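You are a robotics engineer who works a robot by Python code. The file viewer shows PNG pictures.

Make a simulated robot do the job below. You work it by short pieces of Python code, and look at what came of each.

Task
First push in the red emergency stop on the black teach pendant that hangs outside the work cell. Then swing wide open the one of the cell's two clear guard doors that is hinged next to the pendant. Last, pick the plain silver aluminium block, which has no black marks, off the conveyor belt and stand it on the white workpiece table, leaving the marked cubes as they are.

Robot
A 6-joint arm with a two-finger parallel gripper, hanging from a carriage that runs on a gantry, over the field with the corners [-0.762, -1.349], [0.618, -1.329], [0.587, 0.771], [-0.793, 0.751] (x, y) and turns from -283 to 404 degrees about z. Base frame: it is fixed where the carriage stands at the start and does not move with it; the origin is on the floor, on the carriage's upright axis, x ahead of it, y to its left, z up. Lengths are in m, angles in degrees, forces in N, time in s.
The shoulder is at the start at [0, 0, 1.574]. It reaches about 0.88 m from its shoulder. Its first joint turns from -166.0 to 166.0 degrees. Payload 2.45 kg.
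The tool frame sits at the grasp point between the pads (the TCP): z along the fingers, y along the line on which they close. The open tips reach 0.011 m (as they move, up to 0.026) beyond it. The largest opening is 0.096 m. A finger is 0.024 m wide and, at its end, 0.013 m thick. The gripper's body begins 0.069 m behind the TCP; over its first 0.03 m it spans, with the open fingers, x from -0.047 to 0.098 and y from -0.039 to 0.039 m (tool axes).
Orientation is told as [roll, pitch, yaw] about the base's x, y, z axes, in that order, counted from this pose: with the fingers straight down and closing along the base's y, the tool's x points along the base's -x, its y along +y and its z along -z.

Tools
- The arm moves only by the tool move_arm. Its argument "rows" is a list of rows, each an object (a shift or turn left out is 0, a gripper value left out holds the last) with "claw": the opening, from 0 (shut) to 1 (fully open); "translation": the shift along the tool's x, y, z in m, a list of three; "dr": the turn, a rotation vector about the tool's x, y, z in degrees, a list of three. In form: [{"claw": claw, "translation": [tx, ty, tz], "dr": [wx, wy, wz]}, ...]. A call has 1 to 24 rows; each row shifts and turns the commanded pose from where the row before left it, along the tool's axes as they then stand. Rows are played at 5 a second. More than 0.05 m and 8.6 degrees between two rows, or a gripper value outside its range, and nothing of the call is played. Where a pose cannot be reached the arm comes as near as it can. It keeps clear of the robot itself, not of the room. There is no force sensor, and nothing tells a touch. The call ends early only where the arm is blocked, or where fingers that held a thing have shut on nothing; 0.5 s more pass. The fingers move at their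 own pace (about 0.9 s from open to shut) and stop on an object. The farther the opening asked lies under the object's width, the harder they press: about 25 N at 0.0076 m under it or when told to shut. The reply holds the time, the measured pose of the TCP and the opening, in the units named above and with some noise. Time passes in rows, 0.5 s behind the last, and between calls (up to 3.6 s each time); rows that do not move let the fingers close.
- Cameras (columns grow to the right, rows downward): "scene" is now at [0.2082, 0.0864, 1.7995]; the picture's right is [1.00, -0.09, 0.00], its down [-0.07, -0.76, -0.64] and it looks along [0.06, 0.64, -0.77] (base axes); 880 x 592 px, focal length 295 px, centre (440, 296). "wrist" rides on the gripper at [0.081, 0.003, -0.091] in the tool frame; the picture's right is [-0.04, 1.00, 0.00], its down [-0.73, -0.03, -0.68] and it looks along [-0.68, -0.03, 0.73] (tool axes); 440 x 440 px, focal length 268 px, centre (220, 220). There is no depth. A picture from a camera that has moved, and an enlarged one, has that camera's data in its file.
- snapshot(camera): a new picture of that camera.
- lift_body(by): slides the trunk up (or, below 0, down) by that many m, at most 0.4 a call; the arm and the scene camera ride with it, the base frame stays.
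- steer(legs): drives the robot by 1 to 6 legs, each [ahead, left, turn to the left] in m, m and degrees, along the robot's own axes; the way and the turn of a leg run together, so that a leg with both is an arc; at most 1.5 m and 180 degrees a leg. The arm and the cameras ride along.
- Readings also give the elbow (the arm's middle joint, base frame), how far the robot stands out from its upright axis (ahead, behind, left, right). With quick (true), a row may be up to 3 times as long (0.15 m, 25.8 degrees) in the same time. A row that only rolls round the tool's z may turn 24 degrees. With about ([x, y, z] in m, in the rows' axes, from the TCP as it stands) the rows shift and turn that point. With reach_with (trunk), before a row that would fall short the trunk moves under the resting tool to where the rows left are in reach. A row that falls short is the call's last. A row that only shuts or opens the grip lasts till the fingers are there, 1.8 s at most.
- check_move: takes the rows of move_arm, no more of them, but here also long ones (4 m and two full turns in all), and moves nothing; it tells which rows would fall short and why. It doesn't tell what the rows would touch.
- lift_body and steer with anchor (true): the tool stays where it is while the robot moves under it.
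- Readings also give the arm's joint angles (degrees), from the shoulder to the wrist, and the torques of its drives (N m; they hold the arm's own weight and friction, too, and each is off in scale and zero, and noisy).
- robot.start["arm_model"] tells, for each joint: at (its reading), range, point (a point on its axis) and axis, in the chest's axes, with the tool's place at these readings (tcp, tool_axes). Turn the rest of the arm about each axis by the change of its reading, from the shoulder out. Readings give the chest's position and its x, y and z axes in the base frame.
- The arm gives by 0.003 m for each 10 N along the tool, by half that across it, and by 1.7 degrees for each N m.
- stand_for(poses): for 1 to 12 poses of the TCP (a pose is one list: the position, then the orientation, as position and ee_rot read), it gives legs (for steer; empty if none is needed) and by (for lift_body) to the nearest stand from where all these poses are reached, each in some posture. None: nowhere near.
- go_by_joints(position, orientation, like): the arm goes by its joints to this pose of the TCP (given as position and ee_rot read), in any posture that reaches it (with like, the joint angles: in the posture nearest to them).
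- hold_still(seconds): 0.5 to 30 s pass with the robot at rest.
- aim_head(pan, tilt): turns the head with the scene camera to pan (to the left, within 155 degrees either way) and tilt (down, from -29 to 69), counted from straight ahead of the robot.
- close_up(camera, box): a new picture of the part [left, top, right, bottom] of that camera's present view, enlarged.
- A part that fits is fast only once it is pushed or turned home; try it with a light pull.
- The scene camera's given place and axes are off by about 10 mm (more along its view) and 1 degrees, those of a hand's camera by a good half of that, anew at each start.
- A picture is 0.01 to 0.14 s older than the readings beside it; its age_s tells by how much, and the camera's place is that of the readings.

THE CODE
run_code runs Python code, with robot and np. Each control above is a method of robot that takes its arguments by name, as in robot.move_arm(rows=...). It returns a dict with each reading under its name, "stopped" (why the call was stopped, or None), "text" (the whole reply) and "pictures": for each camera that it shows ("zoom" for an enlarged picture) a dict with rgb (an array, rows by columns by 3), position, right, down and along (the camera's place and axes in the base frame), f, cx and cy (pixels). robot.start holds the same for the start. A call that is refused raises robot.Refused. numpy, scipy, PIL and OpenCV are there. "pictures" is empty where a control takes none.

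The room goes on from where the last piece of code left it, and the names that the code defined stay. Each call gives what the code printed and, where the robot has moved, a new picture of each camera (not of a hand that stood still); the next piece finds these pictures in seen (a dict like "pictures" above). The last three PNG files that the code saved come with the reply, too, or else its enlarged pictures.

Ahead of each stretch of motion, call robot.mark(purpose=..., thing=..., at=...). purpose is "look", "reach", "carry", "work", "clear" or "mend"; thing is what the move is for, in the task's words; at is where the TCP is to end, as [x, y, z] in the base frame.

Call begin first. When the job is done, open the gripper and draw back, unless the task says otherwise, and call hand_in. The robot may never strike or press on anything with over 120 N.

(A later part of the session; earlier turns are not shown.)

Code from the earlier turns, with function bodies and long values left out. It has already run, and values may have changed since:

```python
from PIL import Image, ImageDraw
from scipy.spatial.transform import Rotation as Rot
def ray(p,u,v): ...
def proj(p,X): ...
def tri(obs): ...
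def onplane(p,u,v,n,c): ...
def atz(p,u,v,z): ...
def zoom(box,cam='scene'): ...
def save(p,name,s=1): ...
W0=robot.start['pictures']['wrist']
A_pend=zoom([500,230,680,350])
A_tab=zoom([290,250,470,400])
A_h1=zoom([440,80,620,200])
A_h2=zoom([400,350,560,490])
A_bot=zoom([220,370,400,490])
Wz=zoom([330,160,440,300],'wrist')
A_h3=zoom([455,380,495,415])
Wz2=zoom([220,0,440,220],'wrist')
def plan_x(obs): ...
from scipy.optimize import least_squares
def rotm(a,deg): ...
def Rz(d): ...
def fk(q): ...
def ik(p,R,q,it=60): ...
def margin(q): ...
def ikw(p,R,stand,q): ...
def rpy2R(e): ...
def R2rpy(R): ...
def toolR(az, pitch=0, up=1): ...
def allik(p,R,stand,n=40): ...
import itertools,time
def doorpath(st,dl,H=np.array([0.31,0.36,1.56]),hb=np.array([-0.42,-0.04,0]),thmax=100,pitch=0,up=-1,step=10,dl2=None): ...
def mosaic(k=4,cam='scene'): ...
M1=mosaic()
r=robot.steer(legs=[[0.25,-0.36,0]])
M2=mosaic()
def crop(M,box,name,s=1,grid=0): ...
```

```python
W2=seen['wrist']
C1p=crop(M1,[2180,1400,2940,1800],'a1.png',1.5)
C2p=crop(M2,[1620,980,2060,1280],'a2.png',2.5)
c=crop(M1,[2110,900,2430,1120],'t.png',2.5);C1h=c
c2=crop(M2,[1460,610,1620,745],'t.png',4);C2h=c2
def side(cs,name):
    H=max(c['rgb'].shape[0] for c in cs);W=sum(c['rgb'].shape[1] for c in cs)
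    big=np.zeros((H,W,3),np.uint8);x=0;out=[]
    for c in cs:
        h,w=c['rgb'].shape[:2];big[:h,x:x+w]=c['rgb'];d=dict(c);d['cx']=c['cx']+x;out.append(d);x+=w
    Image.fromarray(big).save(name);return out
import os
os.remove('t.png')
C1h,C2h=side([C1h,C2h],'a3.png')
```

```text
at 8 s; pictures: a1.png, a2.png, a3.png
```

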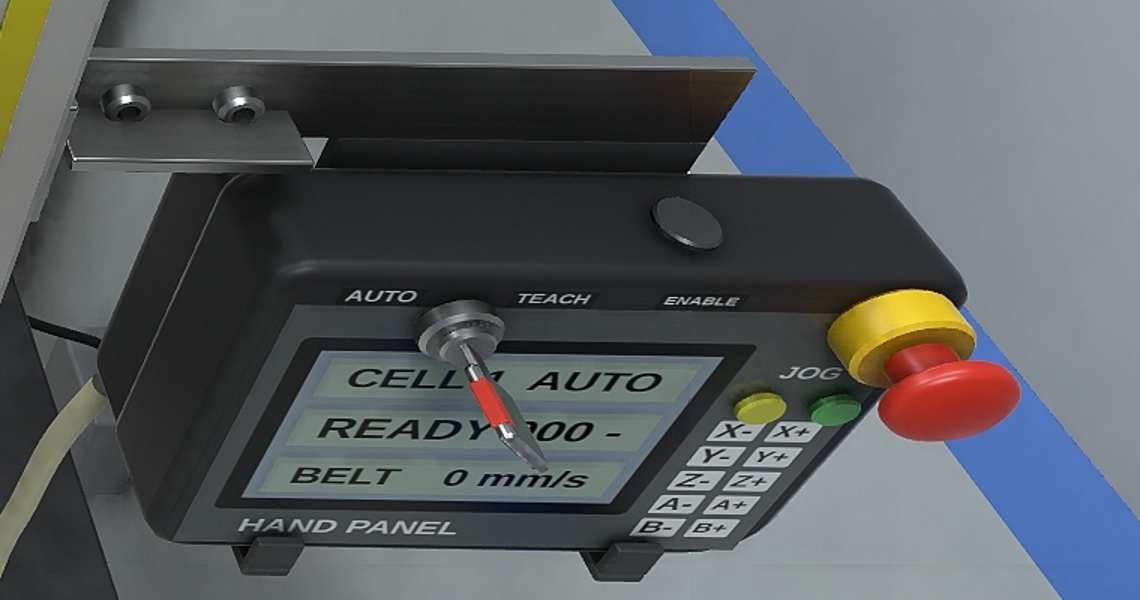

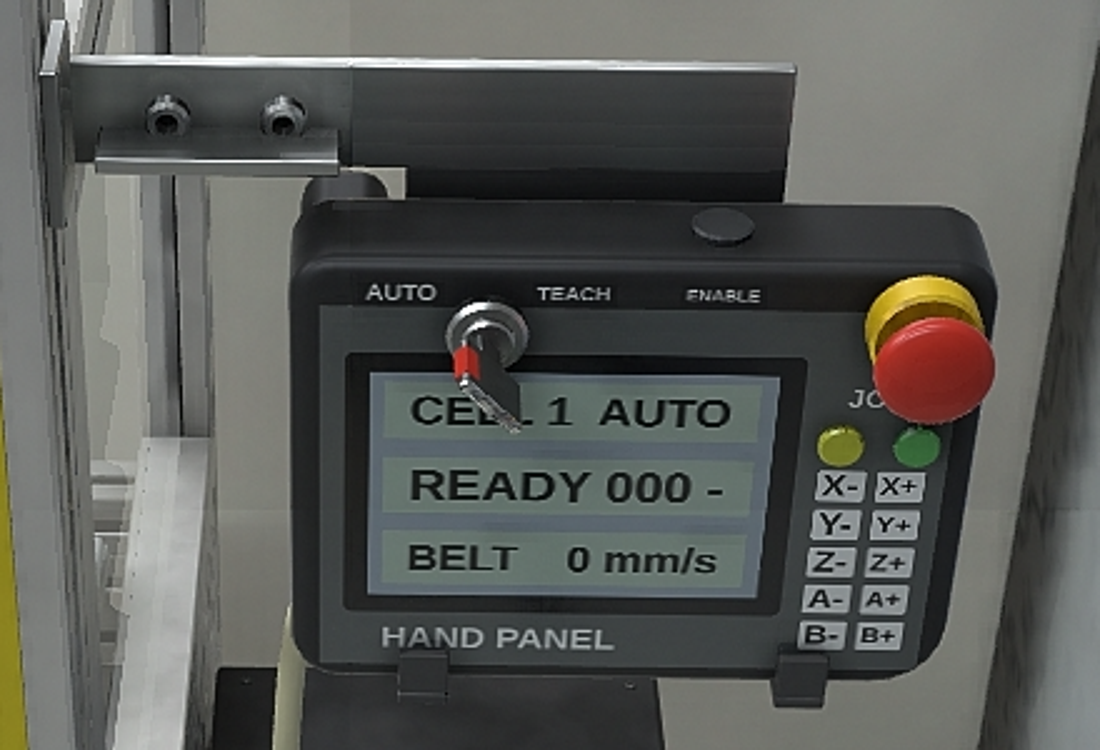

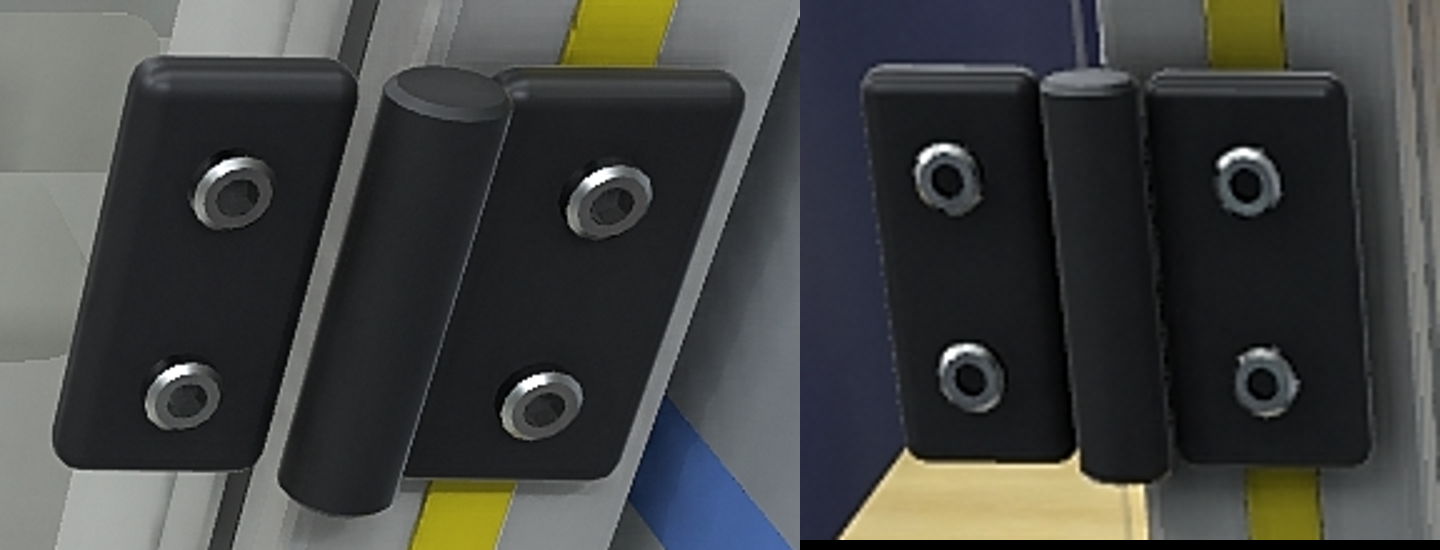

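```python
def crop(M,box,name=None,s=1):
    l,t,rr,b=[int(v) for v in box]
    im=Image.fromarray(M['rgb'][t:b,l:rr]).resize((int((rr-l)*s),int((b-t)*s)),Image.BICUBIC)
    if name: im.save(name)
    out=dict(M);out['rgb']=np.array(im);out['f']=M['f']*s;out['cx']=(M['cx']-l)*s;out['cy']=(M['cy']-t)*s
    return out
OBS={
'hs1':[(C1h,233,196),(C2h,947,181),(A_h1,334,244)],
'hs2':[(C1h,609,204),(C2h,1247,183),(A_h1,525,239)],
'hs3':[(C1h,183,398),(C2h,971,379),(A_h1,312,369)],
'hs4':[(C1h,541,407),(C2h,1265,383),(A_h1,492,363)],
'hingetop':[(C1h,448,92),(C2h,1088,81),(A_h1,442,175)],
'brk_end':[(C1p,755,71),(C2p,796,70),(A_pend,602,123)],
'scrTL':[(C1p,320,351),(C2p,370,373),(A_pend,279,364)],
'scrTR':[(C1p,724,358),(C2p,780,377),(A_pend,563,337)],
'scrBL':[(C1p,242,498),(C2p,368,594),(A_pend,223,478)],
'scrBR':[(C1p,598,505),(C2p,757,598),(A_pend,486,455)],
'ybtn':[(C1p,762,409),(C2p,840,447),(A_pend,588,374)],
'gbtn':[(C1p,836,411),(C2p,916,448),(A_pend,638,370)],
'enable':[(C1p,688,222),(C2p,723,225),(A_pend,546,241)],
'estop':[(C1p,949,401),(C2p,934,370),(A_pend,715,348)],
'bs1':[(C1p,126,111),(C2p,167,121),(A_pend,137,196)],
'bs2':[(C1p,241,112),(C2p,283,122),(A_pend,223,189)],
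}
for k,o in OBS.items(): print(k,*tri(o))
C1d,C2d=side([crop(M1,[260,1080,1000,1580],s=1.2),crop(M2,[490,720,910,1040],s=1.8)],'a1.png')
C1t=crop(M1,[1300,1380,1940,1900],'a2.png',2)
C2t=crop(M2,[1040,1150,1700,1650],'a3.png',2.2)
```

```text
hs1 [0.2996 0.376  1.6887] [array([3.2, 1.1]), array([ 0.1, -1.1]), array([-1.9,  0.2])]
hs2 [0.3375 0.3763 1.6884] [array([3.6, 0.5]), array([-0.5,  1.3]), array([-1.4, -1.1])]
hs3 [0.2995 0.3764 1.6649] [array([1.7, 1.9]), array([ 0.4, -1.8]), array([-1.4,  0. ])]
hs4 [0.3375 0.3769 1.6644] [array([3. , 1.2]), array([-0.2, -0.1]), array([-1.4, -0.5])]
hingetop [0.3185 0.377  1.7   ] [array([3.1, 0.6]), array([-0.5,  1.6]), array([-1.1, -1.5])]
brk_end [0.545  0.4233 1.4697] [array([1.2, 0.1]), array([-0.5,  0.5]), array([-0.5, -0.4])]
scrTL [0.4379 0.3817 1.4029] [array([0. , 1.8]), array([ 1.7, -2.4]), array([-1.3,  0.6])]
scrTR [0.5438 0.3841 1.4022] [array([-1.1,  0.3]), array([ 1.1, -2.2]), array([-0.3,  1.2])]
scrBL [0.4379 0.3816 1.331 ] [array([-0.6,  0.9]), array([ 2.4, -3.1]), array([-1.2,  1.6])]
scrBR [0.5435 0.384  1.3296] [array([10.6,  0.9]), array([ 0. , -0.4]), array([-7.4,  0.6])]
ybtn [0.5611 0.3815 1.3826] [array([-0.6,  2.5]), array([ 1.8, -2.9]), array([-1.1,  0.2])]
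gbtn [0.5809 0.3819 1.3823] [array([-0.9,  2.2]), array([ 1.4, -2.2]), array([-0.5, -0. ])]
enable [0.5274 0.3988 1.4387] [array([0.3, 1.3]), array([ 1.1, -2. ]), array([-1.2,  0.5])]
estop [0.5787 0.3622 1.4193] [array([-0.1,  1.1]), array([ 0.7, -1.5]), array([-0.7,  0.3])]
bs1 [0.3841 0.4153 1.457 ] [array([ 0.3, -0.3]), array([ 0.9, -1.8]), array([-1. ,  1.6])]
bs2 [0.4141 0.416  1.457 ] [array([-0.2,  0.1]), array([ 0.9, -1.9]), array([-0.8,  1.4])]
at 8 s; pictures: a1.png, a2.png, a3.png
```

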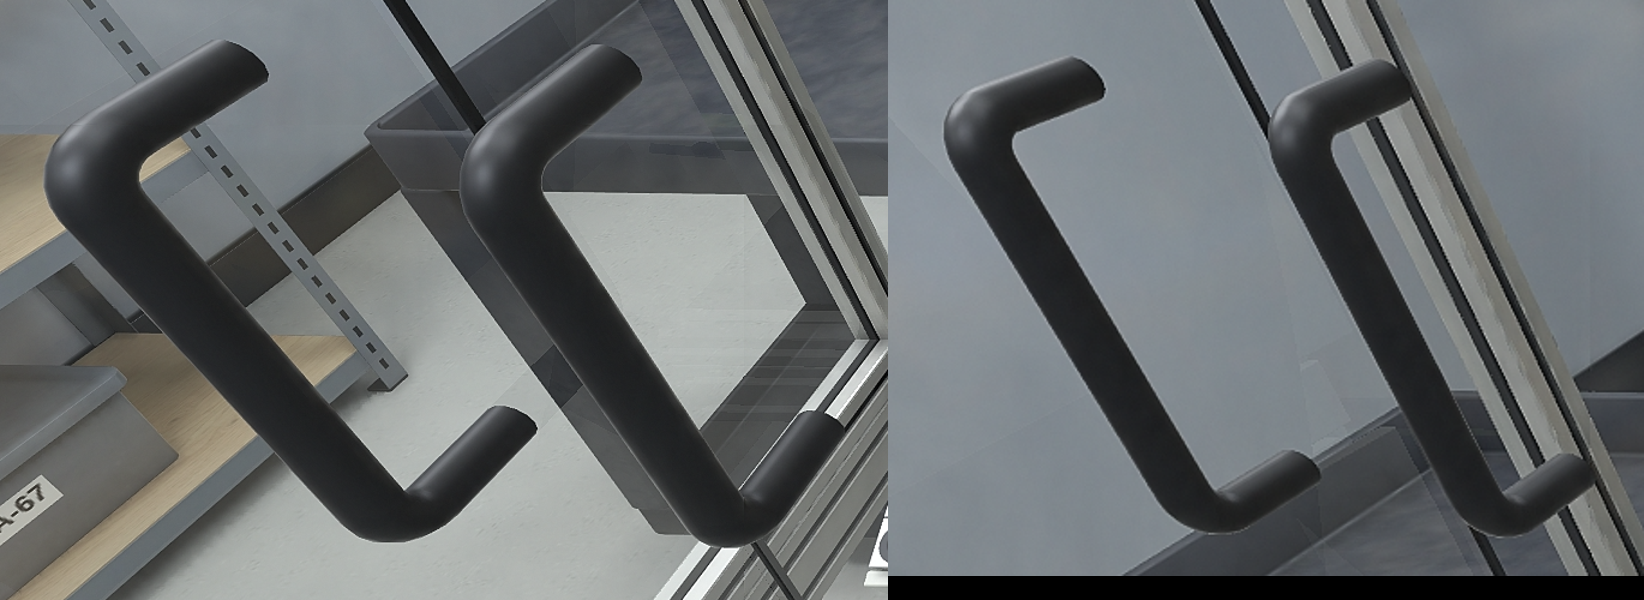

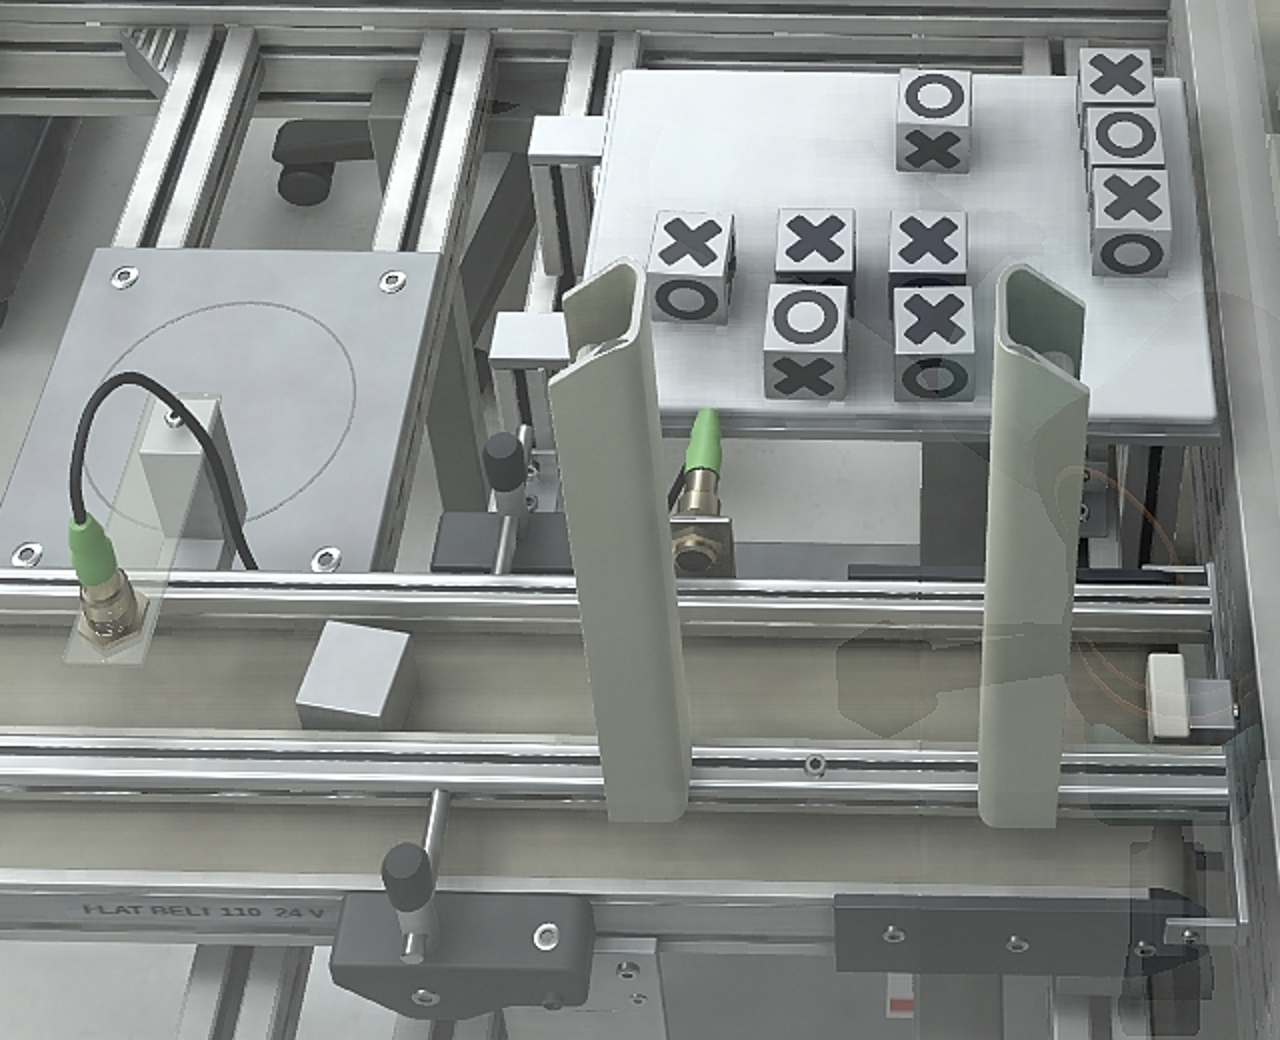

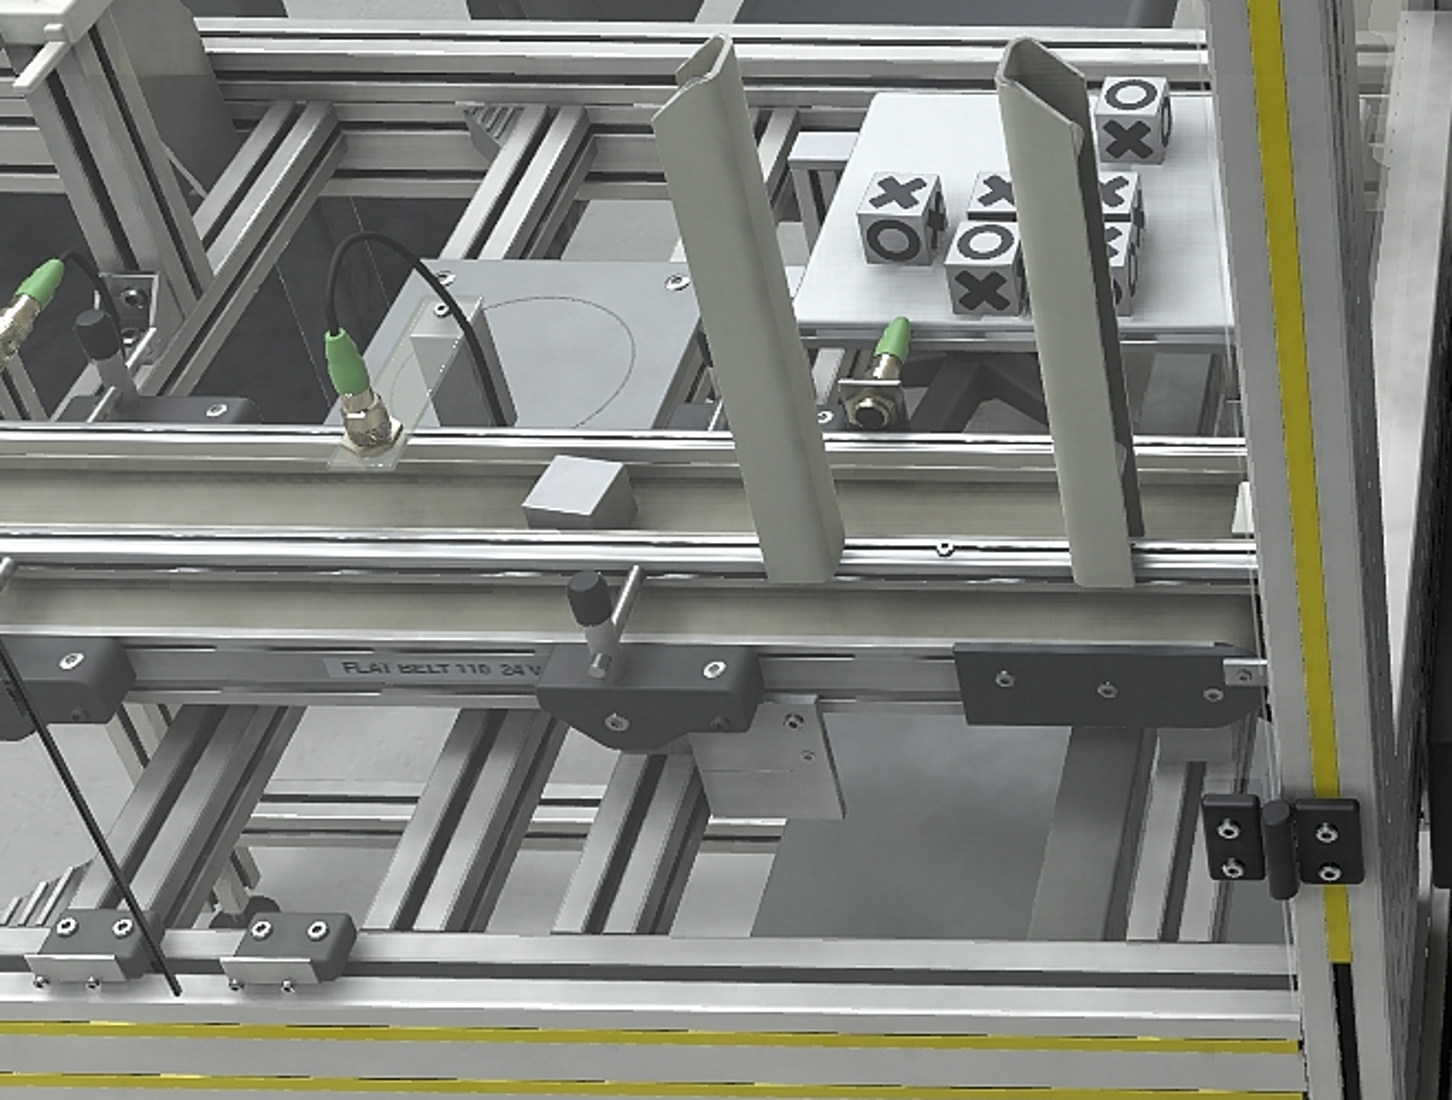

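```python
OBS['scrBR']=OBS['scrBR'][:2]
def T(i,j,u,v): return (880*j+u,592*i+v)
OBS.update({
'hingelow':[(M1,*T(3,2,216,243)),(C2t,1278,809),(A_h3,341,305)],
'hl2':[(M1,*T(3,2,245.5,253)),(C2t,1327,833),(A_h3,448,330)],
'hl4':[(C2t,1330,874),(A_h3,433,379)],
'hl3':[(C2t,1233,870),(Wz,394,247)],
'la1':[(M1,*T(3,1,422,249.5)),(C2t,261,929),(A_bot,481,247)],
'la2':[(M1,*T(3,1,457.5,251)),(C2t,318,931),(A_bot,520.5,242.5)],
'la3':[(M1,*T(3,1,301,248)),(C2t,67,926),(A_bot,341.5,263)],
'doorcorner':[(M1,*T(3,1,371,296)),(C2t,178,995),(A_bot,432,299)],
'blkFL':[(C1t,297,703),(C2t,523,508),(A_tab,291,413)],
'blkFR':[(C1t,379,715),(C2t,591,515),(A_tab,334,415)],
'blkBR':[(C1t,410,633),(C2t,625,462),(A_tab,342,380)],
'blkBL':[(C1t,329,621),(C2t,558,455),(A_tab,300,378)],
'cubeL':[(C1t,692,242),(C2t,899,192),(A_tab,455,191)],
'cubeFO':[(C1t,806,317),(C2t,986,241),(A_tab,516,220)],
'cubeBO':[(C1t,935,96),(C2t,1131,94),(A_tab,568,112)],
'tabBL':[(C1t,622,71),(C2t,875,94),(A_tab,411,116)],
'plate1':[(C1t,393,280),(C2t,677,283),(A_tab,313,227)],
'railscrew':[(C1t,815,764),(C2t,946,548),(A_tab,540,414)],
'clampscrew':[(C1t,546,936),(C2t,714,669),(A_tab,424,498)],
'sensorscrew':[(C1t,173,416),(C2t,440,310),(A_tab,211,296)],
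'up1':[(C1t,550,383),(C2t,653,120),(A_tab,387,256)],
'up1b':[(C1t,563,296),(C2t,676,72),(A_tab,388,213)],
'up1low':[(C1t,609,821),(C2t,768,581),(A_tab,447,447)],
'up2':[(C1t,1088,391),(C2t,1074,125)],
'sensortop':[(C1t,80,517),(C2t,336,332),(A_tab,172,345)],
'cabletop':[(C1t,128,377),(C2t,368,236)],
'ps1':[(C1t,893,935),(C2t,1004,680),(A_tab,583,479)],
'ps2':[(C1t,1017,945),(C2t,1107,690),(A_tab,638,477)],
'hanTop':[(C1d,615,66),(C2d,1388,80)],
'hanLow':[(C1d,820,428),(C2d,1573,472)],
'hanTopL':[(C1d,238,62),(C2d,1082,78)],
'hanLowL':[(C1d,510,424),(C2d,1298,468)],
})
for k,o in OBS.items(): print(k,*tri(o))
print(plan_x([(C1d,600,350),(C2d,1398,330)]),plan_x([(C1d,228,350),(C2d,1091,330)]))
```

```text
hs1 [0.2996 0.376  1.6887] [array([3.2, 1.1]), array([ 0.1, -1.1]), array([-1.9,  0.2])]
hs2 [0.3375 0.3763 1.6884] [array([3.6, 0.5]), array([-0.5,  1.3]), array([-1.4, -1.1])]
hs3 [0.2995 0.3764 1.6649] [array([1.7, 1.9]), array([ 0.4, -1.8]), array([-1.4,  0. ])]
hs4 [0.3375 0.3769 1.6644] [array([3. , 1.2]), array([-0.2, -0.1]), array([-1.4, -0.5])]
hingetop [0.3185 0.377  1.7   ] [array([3.1, 0.6]), array([-0.5,  1.6]), array([-1.1, -1.5])]
brk_end [0.545  0.4233 1.4697] [array([1.2, 0.1]), array([-0.5,  0.5]), array([-0.5, -0.4])]
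scrTL [0.4379 0.3817 1.4029] [array([0. , 1.8]), array([ 1.7, -2.4]), array([-1.3,  0.6])]
scrTR [0.5438 0.3841 1.4022] [array([-1.1,  0.3]), array([ 1.1, -2.2]), array([-0.3,  1.2])]
scrBL [0.4379 0.3816 1.331 ] [array([-0.6,  0.9]), array([ 2.4, -3.1]), array([-1.2,  1.6])]
scrBR [0.5433 0.3863 1.3268] [array([ 1.8, -2. ]), array([-2. ,  2.2])]
ybtn [0.5611 0.3815 1.3826] [array([-0.6,  2.5]), array([ 1.8, -2.9]), array([-1.1,  0.2])]
gbtn [0.5809 0.3819 1.3823] [array([-0.9,  2.2]), array([ 1.4, -2.2]), array([-0.5, -0. ])]
enable [0.5274 0.3988 1.4387] [array([0.3, 1.3]), array([ 1.1, -2. ]), array([-1.2,  0.5])]
estop [0.5787 0.3622 1.4193] [array([-0.1,  1.1]), array([ 0.7, -1.5]), array([-0.7,  0.3])]
bs1 [0.3841 0.4153 1.457 ] [array([ 0.3, -0.3]), array([ 0.9, -1.8]), array([-1. ,  1.6])]
bs2 [0.4141 0.416  1.457 ] [array([-0.2,  0.1]), array([ 0.9, -1.9]), array([-0.8,  1.4])]
hingelow [0.3149 0.3807 1.0074] [array([-0.8, -0.6]), array([ 1.1, -1.1]), array([0.6, 4.6])]
hl2 [0.3337 0.3793 0.9959] [array([-0.7,  0.8]), array([ 2.1, -1.8]), array([-2. ,  2.3])]
hl4 [0.3332 0.3802 0.9694] [array([ 2.1, -1.8]), array([-4.3,  4.8])]
hl3 [0.2993 0.3593 1.0023] [array([-1.3, -8.5]), array([-25. ,  -6.1])]
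la1 [-0.1298  0.4044  0.8797] [array([-1.8, -0.2]), array([ 5.4, -2.3]), array([-1.2,  2.4])]
la2 [-0.1058  0.4049  0.8788] [array([-2.2, -0.6]), array([ 5.1, -2.4]), array([-0.4,  2.8])]
la3 [-0.2128  0.4026  0.8802] [array([-1.4, -0.7]), array([ 5. , -1.8]), array([-1.3,  2.7])]
doorcorner [-0.1599  0.3813  0.8648] [array([-1.4, -0.2]), array([ 4.6, -1.8]), array([-1.1,  2.1])]
blkFL [-0.0555  0.5679  0.9688] [array([-3.4, -2.8]), array([ 5. , -2.9]), array([-0.6,  3.2])]
blkFR [-0.0219  0.5625  0.9708] [array([-0.6, -0.9]), array([ 4.9, -2.7]), array([-2.1,  2.4])]
blkBR [-0.0168  0.5933  0.9735] [array([-1.6,  0.1]), array([ 3.3, -1.9]), array([-0.9,  1.3])]
blkBL [-0.0505  0.5989  0.9716] [array([-3.7, -1.5]), array([ 3.4, -2.1]), array([0.2, 2. ])]
cubeL [0.0745 0.7579 1.0046] [array([-1.8, -0.6]), array([ 2.6, -2.2]), array([-0.4,  1.7])]
cubeFO [0.1273 0.7198 1.0055] [array([0. , 0.1]), array([ 2.6, -2.2]), array([-1.3,  1.4])]
cubeBO [0.1771 0.8442 1.0052] [array([-0.6, -0.5]), array([ 2.1, -2.3]), array([-0.7,  1.6])]
tabBL [0.0235 0.8873 0.9698] [array([-2.2, -0.4]), array([ 2.5, -2.2]), array([-0.1,  1.6])]
plate1 [-0.0886  0.8331  0.8758] [array([-1.6, -0. ]), array([ 4.2, -2.7]), array([-1.3,  1.8])]
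railscrew [0.1416 0.5509 0.9672] [array([-1.2,  0.9]), array([ 3.4, -2.4]), array([-1.1,  1.2])]
clampscrew [0.0481 0.4985 0.9431] [array([-2. , -0.9]), array([ 4.1, -2.5]), array([-1. ,  2.1])]
sensorscrew [-0.1264  0.6692  0.9973] [array([-1.6, -0.4]), array([ 4.7, -2.3]), array([-1.6,  2. ])]
up1 [0.0709 0.5267 1.2234] [array([-2.5,  4. ]), array([ 3.1, -1.7]), array([-0.7, -0.5])]
up1b [0.0693 0.5599 1.2226] [array([-2.9,  0.8]), array([ 3.7, -2.5]), array([-0.6,  1.4])]
up1low [0.0688 0.5269 0.9692] [array([-1.8, -0.6]), array([ 4.4, -2.8]), array([-1.3,  2.2])]
up2 [0.2311 0.5329 1.22  ] [array([-1.3,  1.3]), array([ 0.9, -0.9])]
sensortop [-0.1227  0.5829  1.0595] [array([-0.7,  1.1]), array([ 4.5, -1.8]), array([-2.1,  1.1])]
cabletop [-0.1171  0.6238  1.082 ] [array([-10.6,   6. ]), array([ 9.1, -4. ])]
ps1 [0.1717 0.5101 0.9277] [array([-1.7, -0.5]), array([ 4.1, -3.1]), array([-1.2,  2.2])]
ps2 [0.2166 0.5109 0.9216] [array([-2.6, -0.3]), array([ 3.3, -2.7]), array([-0.4,  1.8])]
hanTop [-0.1085  0.3807  1.6287] [array([-9.3, -0.2]), array([7.5, 1.2])]
hanLow [-0.1091  0.3792  1.499 ] [array([-6. ,  1.2]), array([ 5.4, -0.2])]
hanTopL [-0.205   0.3809  1.628 ] [array([-8.2, -1.7]), array([6.3, 2.3])]
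hanLowL [-0.203   0.3773  1.4996] [array([-6.4,  0.4]), array([5.5, 0.7])]
(array([-0.1111,  0.3416]), [array([-0.1111,  0.3416,  1.5697]), array([-0.1111,  0.3416,  1.5653])]) (array([-0.2077,  0.3407]), [array([-0.2077,  0.3407,  1.5673]), array([-0.2077,  0.3407,  1.5644])])
at 8 s; pictures: none, as the robot has not moved
```

```python
for w in (W0,Wz,Wz2,W2): w['cam']='wrist'
def vkey(p): return (p.get('cam','scene'),)+tuple(np.round(p['position'],2))
CAL={'scene':np.zeros(6),'wrist':np.zeros(6)};VN={}
def findview(p,views):
    for i,v in enumerate(views):
        if v.get('cam','scene')==p.get('cam','scene') and np.linalg.norm(v['position']-p['position'])<0.002 and np.linalg.norm(v['along']-p['along'])<0.01: return i
    return None
def cor(p,c=None,n=None):
    c=CAL[p.get('cam','scene')] if c is None else c
    if n is not None: c=c+n
    B=np.array([p['right'],p['down'],p['along']]).T
    B2=B@Rot.from_rotvec(c[:3]).as_matrix()
    o=dict(p);o['position']=p['position']+B@c[3:];o['right'],o['down'],o['along']=B2.T
    return o
KNOWN={};VERT=[('hingetop','hingelow'),('hs2','hl2'),('hs4','hl4'),('hs3','hl3'),('up1','up1low')]
SAMEZ=[('cubeL','cubeBO'),('cubeFO','cubeBO'),('la3','la2'),('hl3','hl4'),('scrTL','scrTR'),('up1','up2')]
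FIXZ={}
LOOSE={'hanTop','hanLow','hanTopL','hanLowL','cabletop','estop'}
def BA(verbose=True):
    global VIEWS,VNOISE,P
    names=list(OBS);VIEWS=[];ob=[]
    for j,k in enumerate(names):
        for p,u,v in OBS[k]:
            i=findview(p,VIEWS)
            if i is None: VIEWS.append(p);i=len(VIEWS)-1
            sg=max(0.0005,1.0/p['f'])*(5 if k in LOOSE else 1)
            ob.append((j,i,(u-p['cx'])/p['f'],(v-p['cy'])/p['f'],sg))
    ob=np.array(ob);jj=ob[:,0].astype(int);ii=ob[:,1].astype(int);nv=len(VIEWS)
    X0=np.array([KNOWN[k][0] if k in KNOWN else tri(OBS[k])[0] for k in names])
    ix={k:j for j,k in enumerate(names)}
    def res(x):
        cs={'scene':x[:6],'wrist':x[6:12]};vn=x[12:12+6*nv].reshape(-1,6);X=x[12+6*nv:].reshape(-1,3)
        vs=[cor(v,cs[v.get('cam','scene')],vn[i]) for i,v in enumerate(VIEWS)]
        O=np.array([v['position'] for v in vs]);B=np.array([[v['right'],v['down'],v['along']] for v in vs])
        d=np.einsum('nij,nj->ni',B[ii],X[jj]-O[ii])
        r=[((d[:,:2]/d[:,2:]-ob[:,2:4])/ob[:,4:5]).ravel()]
        r+=[x[:3]/0.015,x[3:6]/[0.008,0.008,0.012],x[6:9]/0.009,x[9:12]/[0.005,0.005,0.007],(vn/[.001,.001,.001,.0007,.0007,.0007]).ravel()]
        for a,b in VERT: r.append((X[ix[a]]-X[ix[b]])[:2]/0.0005)
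        for a,b in SAMEZ: r.append((X[ix[a]]-X[ix[b]])[2:]/0.0005)
        for k,(x0,sg) in KNOWN.items(): r.append((X[ix[k]]-x0)/sg)
        for k,(z,sg) in FIXZ.items(): r.append((X[ix[k]][2:]-z)/sg)
        return np.concatenate(r)
    x0=np.r_[np.zeros(12+6*nv),X0.ravel()]
    s=least_squares(res,x0,loss='soft_l1',f_scale=2,x_scale=0.01)
    x=s.x;CAL['scene']=x[:6];CAL['wrist']=x[6:12];VNOISE=x[12:12+6*nv].reshape(-1,6)
    sd=np.sqrt(np.diag(np.linalg.inv(s.jac.T@s.jac)))
    P={k:x[12+6*nv:].reshape(-1,3)[j] for j,k in enumerate(names)};SD=sd[12+6*nv:].reshape(-1,3)
    print('cost',s.cost,'n',len(s.fun)-len(x))
    for c,o in (('scene',0),('wrist',6)): print(c,np.degrees(x[o:o+3]),x[o+3:o+6],'sd',np.degrees(sd[o:o+3]),sd[o+3:o+6])
    rr=np.abs(s.fun[:2*len(ob)].reshape(-1,2)).max(1)
    for j,k in enumerate(names):
        if verbose is True or (verbose and k in verbose) or rr[jj==j].max()>3: print(k,P[k],SD[j],np.round(rr[jj==j],1))
OBS['clip']=[(M1,*T(3,2,352,324)),(M2,*T(3,2,131,30)),(A_h2,526,267)]
OBS['skirt']=[(M2,*T(3,2,343,356)),(A_h2,792,574),(W0,225.5,171),(W2,311,113)]
FIXZ['skirt']=(0,0.004);LOOSE.add('skirt');FIXZ['clip']=(0.02,0.005)
BA()
```

```text
cost 50.17574366522332 n 152
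scene [ 0.0298  0.4812 -0.1062] [ 0.013  -0.0067 -0.0064] sd [0.0704 0.1106 0.092 ] [0.0056 0.0036 0.0035]
wrist [-0.0309 -0.1623 -0.1097] [-0.0012 -0.0058  0.0026] sd [0.4378 0.4395 0.5073] [0.0042 0.0052 0.0055]
hs1 [0.3165 0.3796 1.6968] [0.0056 0.0031 0.0038] [0.2 0.5 0.5]
hs2 [0.3547 0.3792 1.6969] [0.0056 0.003  0.0038] [0.  0.4 0.2]
hs3 [0.3166 0.3799 1.6727] [0.0056 0.0031 0.0038] [0.2 0.2 0.2]
hs4 [0.3548 0.3795 1.6727] [0.0056 0.003  0.0038] [0.1 0.2 0.1]
hingetop [0.3356 0.3803 1.7083] [0.0056 0.0031 0.0038] [0.3 0.5 0.5]
brk_end [0.5645 0.4235 1.4792] [0.0057 0.003  0.0036] [0.4 1.1 0.4]
scrTL [0.4569 0.3821 1.4116] [0.0056 0.003  0.0036] [0.5 0.5 0.5]
scrTR [0.5634 0.3837 1.4118] [0.0057 0.003  0.0036] [0.8 0.6 1.1]
scrBL [0.4573 0.3818 1.3395] [0.0056 0.003  0.0036] [0.1 0.6 0.6]
scrBR [0.5633 0.386  1.3355] [0.0057 0.0031 0.0037] [1.7 4. ]
ybtn [0.5807 0.3811 1.3924] [0.0057 0.003  0.0036] [1.2 1.3 0.4]
gbtn [0.6005 0.3812 1.3923] [0.0057 0.003  0.0036] [1.1 1.  0.5]
enable [0.5468 0.3988 1.4481] [0.0057 0.003  0.0036] [0.3 0.7 0.4]
estop [0.5979 0.3614 1.4293] [0.006  0.0035 0.0042] [0.  0.1 0. ]
bs1 [0.403  0.4167 1.465 ] [0.0056 0.0031 0.0036] [1.  0.4 0.9]
bs2 [0.4331 0.4171 1.4652] [0.0056 0.003  0.0036] [0.6 0.2 0.8]
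hingelow [0.3357 0.3805 1.0164] [0.0056 0.0031 0.0036] [0.4 1.8 0.9]
hl2 [0.3547 0.3792 1.0046] [0.0056 0.003  0.0036] [1.  0.5 1.1]
hl4 [0.3548 0.3795 0.9795] [0.0056 0.003  0.0035] [0.2 0.2]
hl3 [0.3166 0.3799 0.9795] [0.0056 0.0031 0.0035] [0.1 0. ]
la1 [-0.1078  0.4061  0.887 ] [0.0056 0.0035 0.004 ] [0.4 0.3 0.1]
la2 [-0.0836  0.4062  0.8868] [0.0055 0.0035 0.0038] [0.8 0.4 0.7]
la3 [-0.1908  0.4047  0.8869] [0.0056 0.0036 0.0038] [0.3 0.4 0.1]
doorcorner [-0.1375  0.3829  0.8724] [0.0056 0.0035 0.004 ] [0.3 0.4 0.6]
blkFL [-0.0333  0.569   0.976 ] [0.0056 0.0038 0.004 ] [0.6 0.5 2. ]
blkFR [-0.0008  0.5649  0.9765] [0.0056 0.0037 0.004 ] [0.6 0.2 1.6]
blkBR [0.0046 0.5962 0.979 ] [0.0056 0.0038 0.004 ] [0.3 0.4 0.6]
blkBL [-0.0283  0.6007  0.9782] [0.0056 0.0038 0.004 ] [0.6 0.2 1.6]
cubeL [0.0966 0.7616 1.0097] [0.0056 0.004  0.0037] [0.2 0.1 0.5]
cubeFO [0.149  0.7243 1.0097] [0.0056 0.0038 0.0037] [0.6 0.3 1. ]
cubeBO [0.1998 0.8491 1.0097] [0.0057 0.0041 0.0037] [0.1 0.  0.3]
tabBL [0.0463 0.8925 0.9738] [0.0057 0.005  0.0045] [0.6 0.1 0.9]
plate1 [-0.0658  0.8377  0.8797] [0.0057 0.005  0.0048] [0.3 0.7 0.6]
railscrew [0.1631 0.5533 0.9731] [0.0056 0.0035 0.0039] [0.4 0.2 0.7]
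clampscrew [0.0697 0.5001 0.9499] [0.0055 0.0035 0.0039] [0.2 0.1 0.5]
sensorscrew [-0.105   0.6726  1.0023] [0.0056 0.0042 0.0042] [0.2 0.3 0.7]
up1 [0.0899 0.5309 1.2282] [0.0055 0.0034 0.0035] [1.5 0.4 3. ]
up1b [0.0888 0.5634 1.2278] [0.0055 0.0036 0.0037] [0.5 0.1 0.6]
up1low [0.0897 0.5305 0.9729] [0.0055 0.0034 0.0037] [1.  1.3 0.7]
up2 [0.2514 0.5345 1.2279] [0.0056 0.0033 0.0035] [1.  1.6]
sensortop [-0.1026  0.5866  1.0642] [0.0056 0.0039 0.004 ] [0.9 0.3 1.4]
cabletop [-0.0965  0.63    1.0856] [0.0078 0.0095 0.011 ] [0.9 1.2]
ps1 [0.1935 0.5115 0.9346] [0.0056 0.0034 0.0039] [0.1 0.7 0.8]
ps2 [0.2387 0.512  0.929 ] [0.0056 0.0034 0.0038] [0.4 0.5 0.3]
hanTop [-0.0915  0.3827  1.6355] [0.0079 0.0066 0.0049] [0.1 0.2]
hanLow [-0.0921  0.382   1.5052] [0.0072 0.0057 0.0054] [0.  0.1]
hanTopL [-0.1851  0.3808  1.6354] [0.0087 0.0063 0.0048] [0.1 0.1]
hanLowL [-0.1846  0.3793  1.5062] [0.008  0.0057 0.0054] [0.1 0.1]
clip [0.6516 0.6419 0.0195] [0.0061 0.0037 0.0045] [0.7 0.4 0.8]
skirt [0.8957 0.2541 0.0001] [0.0078 0.0048 0.004 ] [0.1 0.3 0.2 0.5]
at 8 s; pictures: none, as the robot has not moved
```

```python
Hh=np.array([0.317,0.377,1.56]);hb=np.array([-0.428,-0.037,0])
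for pitch in (0,-10,-20,-30):
  for dl in (5,0,-5):
    print(pitch,dl,[(z,round(float(doorpath((0.258,-0.3566,z,0),dl,H=Hh,hb=hb,pitch=pitch,step=5)[0]),1)) for z in (1.25,1.3,1.35,1.4,1.45,1.5,1.574)])
m,qs=doorpath((0.258,-0.3566,1.35,0),0,H=Hh,hb=hb,pitch=-20)
print(np.round(qs))
for z in (1.3,1.35,1.574): print(z,[np.round(q) for q in allik([0.579,0.35,1.42],toolR(91,0,-1),(0.258,-0.3566,z,0))])
```

```text
0 5 [(1.25, -99.0), (1.3, -0.4), (1.35, -0.7), (1.4, -2.2), (1.45, -4.5), (1.5, -7.7), (1.574, -6.3)]
0 0 [(1.25, -99.0), (1.3, 2.4), (1.35, 1.9), (1.4, 0.4), (1.45, -2.0), (1.5, -5.1), (1.574, -10.9)]
0 -5 [(1.25, -99.0), (1.3, -99.0), (1.35, 1.1), (1.4, 2.1), (1.45, -2.9), (1.5, -6.3), (1.574, -6.3)]
-10 5 [(1.25, 9.8), (1.3, 9.7), (1.35, 8.4), (1.4, 4.1), (1.45, 0.7), (1.5, -1.0), (1.574, -7.8)]
-10 0 [(1.25, 12.5), (1.3, 12.3), (1.35, 6.2), (1.4, 1.1), (1.45, -2.5), (1.5, -4.3), (1.574, -5.1)]
-10 -5 [(1.25, -99.0), (1.3, 10.2), (1.35, 3.7), (1.4, -1.6), (1.45, -5.4), (1.5, -5.7), (1.574, -6.3)]
-20 5 [(1.25, 12.2), (1.3, 11.0), (1.35, 5.9), (1.4, 2.1), (1.45, -0.0), (1.5, -0.4), (1.574, -1.5)]
-20 0 [(1.25, 15.0), (1.3, 8.5), (1.35, 3.1), (1.4, -0.8), (1.45, -3.0), (1.5, -3.4), (1.574, -0.4)]
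-20 -5 [(1.25, -99.0), (1.3, 6.2), (1.35, 0.7), (1.4, -3.5), (1.45, -5.8), (1.5, -6.2), (1.574, -3.1)]
-30 5 [(1.25, 10.8), (1.3, 8.5), (1.35, 4.4), (1.4, 1.8), (1.45, 0.9), (1.5, 1.9), (1.574, 5.3)]
-30 0 [(1.25, 11.7), (1.3, 6.1), (1.35, 1.8), (1.4, -0.9), (1.45, -1.8), (1.5, -0.8), (1.574, 3.8)]
-30 -5 [(1.25, -99.0), (1.3, 3.6), (1.35, -0.8), (1.4, -3.7), (1.45, -4.6), (1.5, -3.6), (1.574, 1.3)]
[[-127.   79.    0.   51.  -69.  -37.   50.]
 [-127.   66.    0.   83.  -39.  -44.   20.]
 [-126.   59.    0.  105.  -18.  -55.    5.]
 [-122.   56.    0.  122.   -2.  -68.    0.]
 [-112.   55.    0.  135.   17.  -80.    3.]
 [ -96.   57.    0.  143.   41.  -84.   13.]
 [ -77.   57.    0.  143.   68.  -77.   19.]
 [ -60.   55.    0.  136.   96.  -68.   12.]
 [ -50.   56.    0.  124.  120.  -70.   -0.]
 [ -45.   59.    0.  107.  137.  -80.  -10.]
 [ -43.   65.    0.   86.  149.  -95.  -16.]]
1.3 [array([-56.,  72.,   0.,  65.,  44., -56., -29.])]
1.35 [array([ -56.,   66.,    0.,   68., -135.,   53.,  149.]), array([-56.,  66.,   0.,  68.,  45., -53., -31.])]
1.574 [array([ -56.,   47.,    0.,   61., -114.,   39.,  120.]), array([-56.,  47.,   0.,  61.,  66., -39., -60.])]
at 8 s; pictures: none, as the robot has not moved
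```

```python
from scipy.spatial.transform import Slerp
LAST=r
def pose(r=None):
    r=r or LAST
    return np.array(r['position']),rpy2R(r['ee_rot'])
def stand(r=None):
    r=r or LAST;c=r['chest position'];a=r['chest axes'][0]
    return (c[0],c[1],c[2],np.degrees(np.arctan2(a[1],a[0])))
def torows(start,poses):
    p,R=start;rows=[]
    for it in poses:
        p2,R2=it[:2]
        row={'translation':[float(v) for v in R.T@(p2-p)],'dr':[float(v) for v in Rot.from_matrix(R.T@R2).as_rotvec(degrees=True)]}
        if len(it)>2 and it[2] is not None: row['claw']=float(it[2])
        rows.append(row);p,R=p2,R2
    return rows
def ease(n,a=0.2,b=None):
    b=a if b is None else b
    t=(np.arange(n)+0.5)/n;v=np.minimum(1,np.minimum(t/max(a,1e-6),(1-t)/max(b,1e-6)));s=np.cumsum(v);return np.clip(s/s[-1],0,1)
def bez(pts,s):
    pts=[np.array(p,float) for p in pts]
    while len(pts)>1: pts=[(1-s)*a+s*b for a,b in zip(pts,pts[1:])]
    return pts[0]
def curve(pts,Ra,Rb,n,claw=None,a=0.2,b=None,rs=(0,1)):
    sl=Slerp([0,1],Rot.from_matrix([Ra,Rb]))
    ts=np.linspace(0,1,200);C=np.array([bez(pts,t) for t in ts]);L=np.r_[0,np.cumsum(np.linalg.norm(np.diff(C,axis=0),axis=1))]
    out=[]
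    for s in ease(n,a,b):
        t=np.interp(s*L[-1],L,ts) if L[-1]>1e-6 else s
        c=None if claw is None else (claw if np.isscalar(claw) else claw[0]+(claw[1]-claw[0])*s)
        out.append((bez(pts,t),sl(np.clip((s-rs[0])/(rs[1]-rs[0]),0,1)).as_matrix(),c))
    return out
def simq(poses,st=None,q=None,show=True):
    st=st or stand();q=np.array(LAST['joint angles'] if q is None else q,float);qs=[]
    for it in poses:
        q,e=ikw(it[0],it[1],st,q);qs.append(q.copy())
        pts=fk(q)[2]@Rz(st[3]).T+st[:3]
        if show: print(np.round(it[0],3),np.round(q),'m',round(margin(q)),'e',round(e,4),'elb',np.round(pts[3],2),'wr',np.round(pts[5],2))
    return qs
def go(poses,start=None,**kw):
    global LAST,CMD
    LAST=robot.move_arm(rows=torows(start or pose(),poses),**kw);CMD=poses[-1][:2]
    print(LAST['text']);return LAST
robot.mark(purpose='reach',thing='red emergency stop on the teach pendant',at=[0.595,0.27,1.428])
LAST=robot.lift_body(by=-0.274,anchor=True);print(LAST['text'])
p,R=pose();Rp=toolR(90.8,0,-1)
path=curve([p,[0.59,0.08,1.40],[0.595,0.27,1.428]],R,Rp,20,claw=0,rs=(0,0.95))
simq(path)
print(robot.check_move(rows=torows(pose(),path))['text'])
```

```text
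t: 10.3
position: [0.5402, -0.0925, 1.0018]
ee_rot: [-0.1, -0.1, -0.1]
gripper_width: 0.0962
joint angles: [-43.2, 9.4, 0.0, 104.3, 0.0, -113.7, 43.2]
joint torques: [-0.89, 13.01, -0.15, 7.88, -0.15, 0.25, 0.07]
elbow: [0.3284, -0.2953, 1.1344]
out of reach, approached as far as the arm can: row 1
trunk travel left (down, up): [-0.43, 0.172]
robot x, y, heading: [0.2602, -0.3569, -0.2]
stands out: [0.335, 0.097, 0.335, 0.097]
chest position: [0.2571, -0.3584, 1.4775]
chest axes: [[1.0, -0.0015, 0.0], [0.0015, 1.0, 0.0], [0.0, 0.0, 1.0]]
head pan, tilt: [92.0, 36.0]
[ 0.541 -0.091  1.006] [ -43.   10.    0.  105.   -0. -114.   43.] m 1 e 0.0 elb [ 0.33 -0.29  1.13] wr [ 0.54 -0.09  1.23]
[ 0.542 -0.085  1.018] [ -44.   10.    0.  107.    0. -114.   42.] m 1 e 0.0 elb [ 0.33 -0.29  1.13] wr [ 0.53 -0.09  1.24]
[ 0.545 -0.076  1.039] [ -44.   10.    0.  111.    0. -114.   39.] m 1 e 0.0 elb [ 0.33 -0.29  1.13] wr [ 0.53 -0.1   1.26]
[ 0.548 -0.063  1.068] [ -45.   10.    0.  116.    1. -113.   36.] m 2 e 0.0 elb [ 0.33 -0.29  1.14] wr [ 0.52 -0.1   1.28]
[ 0.553 -0.047  1.1  ] [ -45.   11.    0.  120.    2. -112.   33.] m 3 e 0.0 elb [ 0.33 -0.28  1.14] wr [ 0.51 -0.1   1.31]
[ 0.557 -0.03   1.133] [ -46.   12.    0.  124.    4. -110.   29.] m 5 e 0.0 elb [ 0.33 -0.28  1.14] wr [ 0.5  -0.11  1.33]
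[ 0.561 -0.013  1.164] [ -46.   14.    0.  126.    6. -108.   26.] m 7 e 0.0 elb [ 0.34 -0.27  1.14] wr [ 0.5  -0.11  1.35]
[0.565 0.005 1.196] [ -46.   16.    0.  128.    9. -106.   23.] m 9 e 0.0 elb [ 0.35 -0.26  1.15] wr [ 0.49 -0.11  1.37]
[0.568 0.025 1.226] [ -46.   18.    0.  128.   12. -103.   19.] m 12 e 0.0 elb [ 0.36 -0.26  1.15] wr [ 0.5  -0.11  1.38]
[0.572 0.045 1.256] [-46.  20.   0. 128.  15. -99.  15.] m 16 e 0.0 elb [ 0.37 -0.25  1.16] wr [ 0.5  -0.11  1.4 ]
[0.576 0.067 1.286] [-46.  22.   0. 127.  19. -94.  11.] m 20 e 0.0 elb [ 0.38 -0.24  1.16] wr [ 0.51 -0.11  1.41]
[0.58  0.09  1.314] [-45.  25.   0. 125.  23. -89.   7.] m 22 e 0.0 elb [ 0.39 -0.23  1.17] wr [ 0.52 -0.1   1.42]
[0.583 0.114 1.34 ] [-46.  28.   0. 121.  27. -84.   2.] m 26 e 0.0 elb [ 0.39 -0.22  1.18] wr [ 0.53 -0.08  1.42]
[0.586 0.141 1.365] [-46.  30.   0. 117.  31. -78.  -4.] m 30 e 0.0 elb [ 0.4  -0.21  1.19] wr [ 0.54 -0.07  1.43]
[0.589 0.17  1.387] [-46.  34.   0. 111.  37. -71. -12.] m 36 e 0.0 elb [ 0.41 -0.2   1.2 ] wr [ 0.56 -0.05  1.43]
[0.592 0.201 1.405] [-47.  37.   0. 103.  43. -65. -21.] m 44 e 0.0 elb [ 0.42 -0.18  1.22] wr [ 0.57 -0.02  1.43]
[0.593 0.23  1.418] [-48.  40.   0.  95.  50. -60. -31.] m 52 e 0.0 elb [ 0.43 -0.17  1.23] wr [0.59 0.01 1.42]
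[0.594 0.252 1.425] [-49.  43.   0.  90.  53. -57. -36.] m 57 e 0.0 elb [ 0.43 -0.16  1.24] wr [0.6  0.03 1.42]
[0.595 0.266 1.427] [-50.  45.   0.  87.  53. -56. -36.] m 59 e 0.0 elb [ 0.44 -0.15  1.25] wr [0.6  0.04 1.43]
[0.595 0.27  1.428] [-50.  45.   0.  86.  53. -55. -37.] m 60 e 0.0 elb [ 0.44 -0.15  1.26] wr [0.6  0.05 1.43]
every row is in reach
at 10 s; pictures: scene, wrist
```

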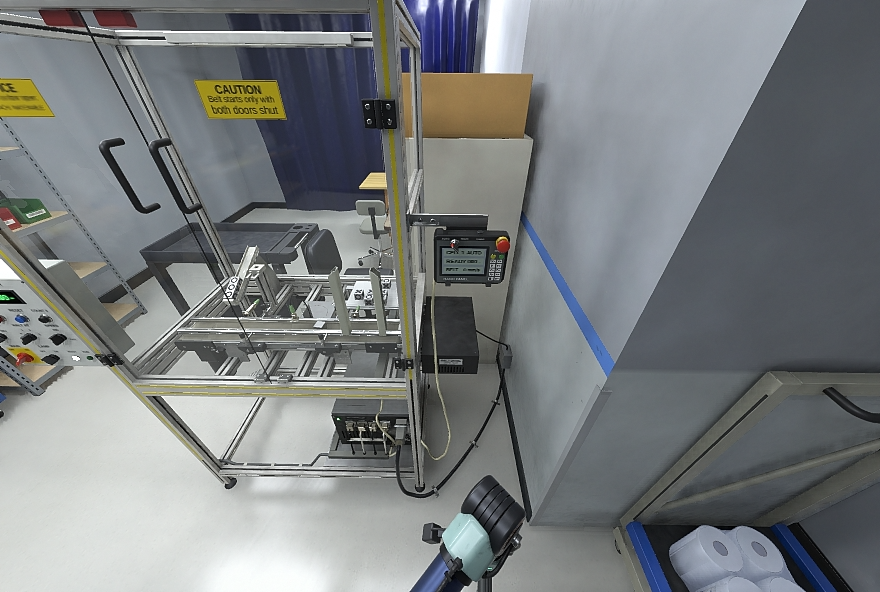

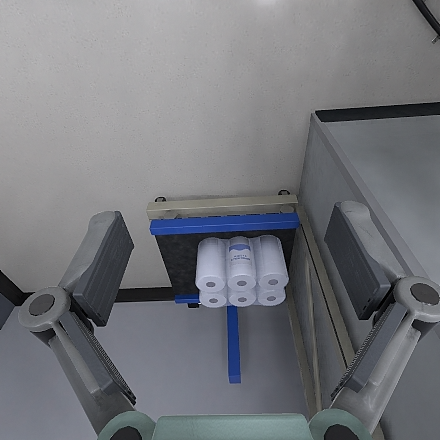

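```python
go(path)
W3=robot.snapshot(camera='wrist')['pictures']['wrist'];W3['cam']='wrist'
Z3=zoom([420,200,560,294]);save(Z3,'a1.png')
W3z=zoom([110,40,330,260],'wrist');W3z['cam']='wrist';save(W3z,'a2.png',2)
```

```text
t: 14.9
position: [0.5951, 0.2692, 1.427]
ee_rot: [170.7, -89.7, -80.0]
gripper_width: 0.0
joint angles: [-49.9, 45.2, 0.0, 86.0, 52.9, -55.1, -36.9]
joint torques: [-1.22, 22.25, -0.28, 8.27, 0.5, 1.47, 0.07]
elbow: [0.4366, -0.1467, 1.2552]
joints allow a turn about the tool's z of: [210.0, -130.0]
trunk travel left (down, up): [-0.43, 0.172]
robot x, y, heading: [0.2602, -0.3569, -0.2]
stands out: [0.396, 0.097, 0.652, 0.097]
chest position: [0.2571, -0.3584, 1.4779]
chest axes: [[1.0, -0.0015, 0.0], [0.0015, 1.0, 0.0], [0.0, 0.0, 1.0]]
head pan, tilt: [92.0, 36.0]
at 15 s; pictures: scene, wrist, a1.png, a2.png
```

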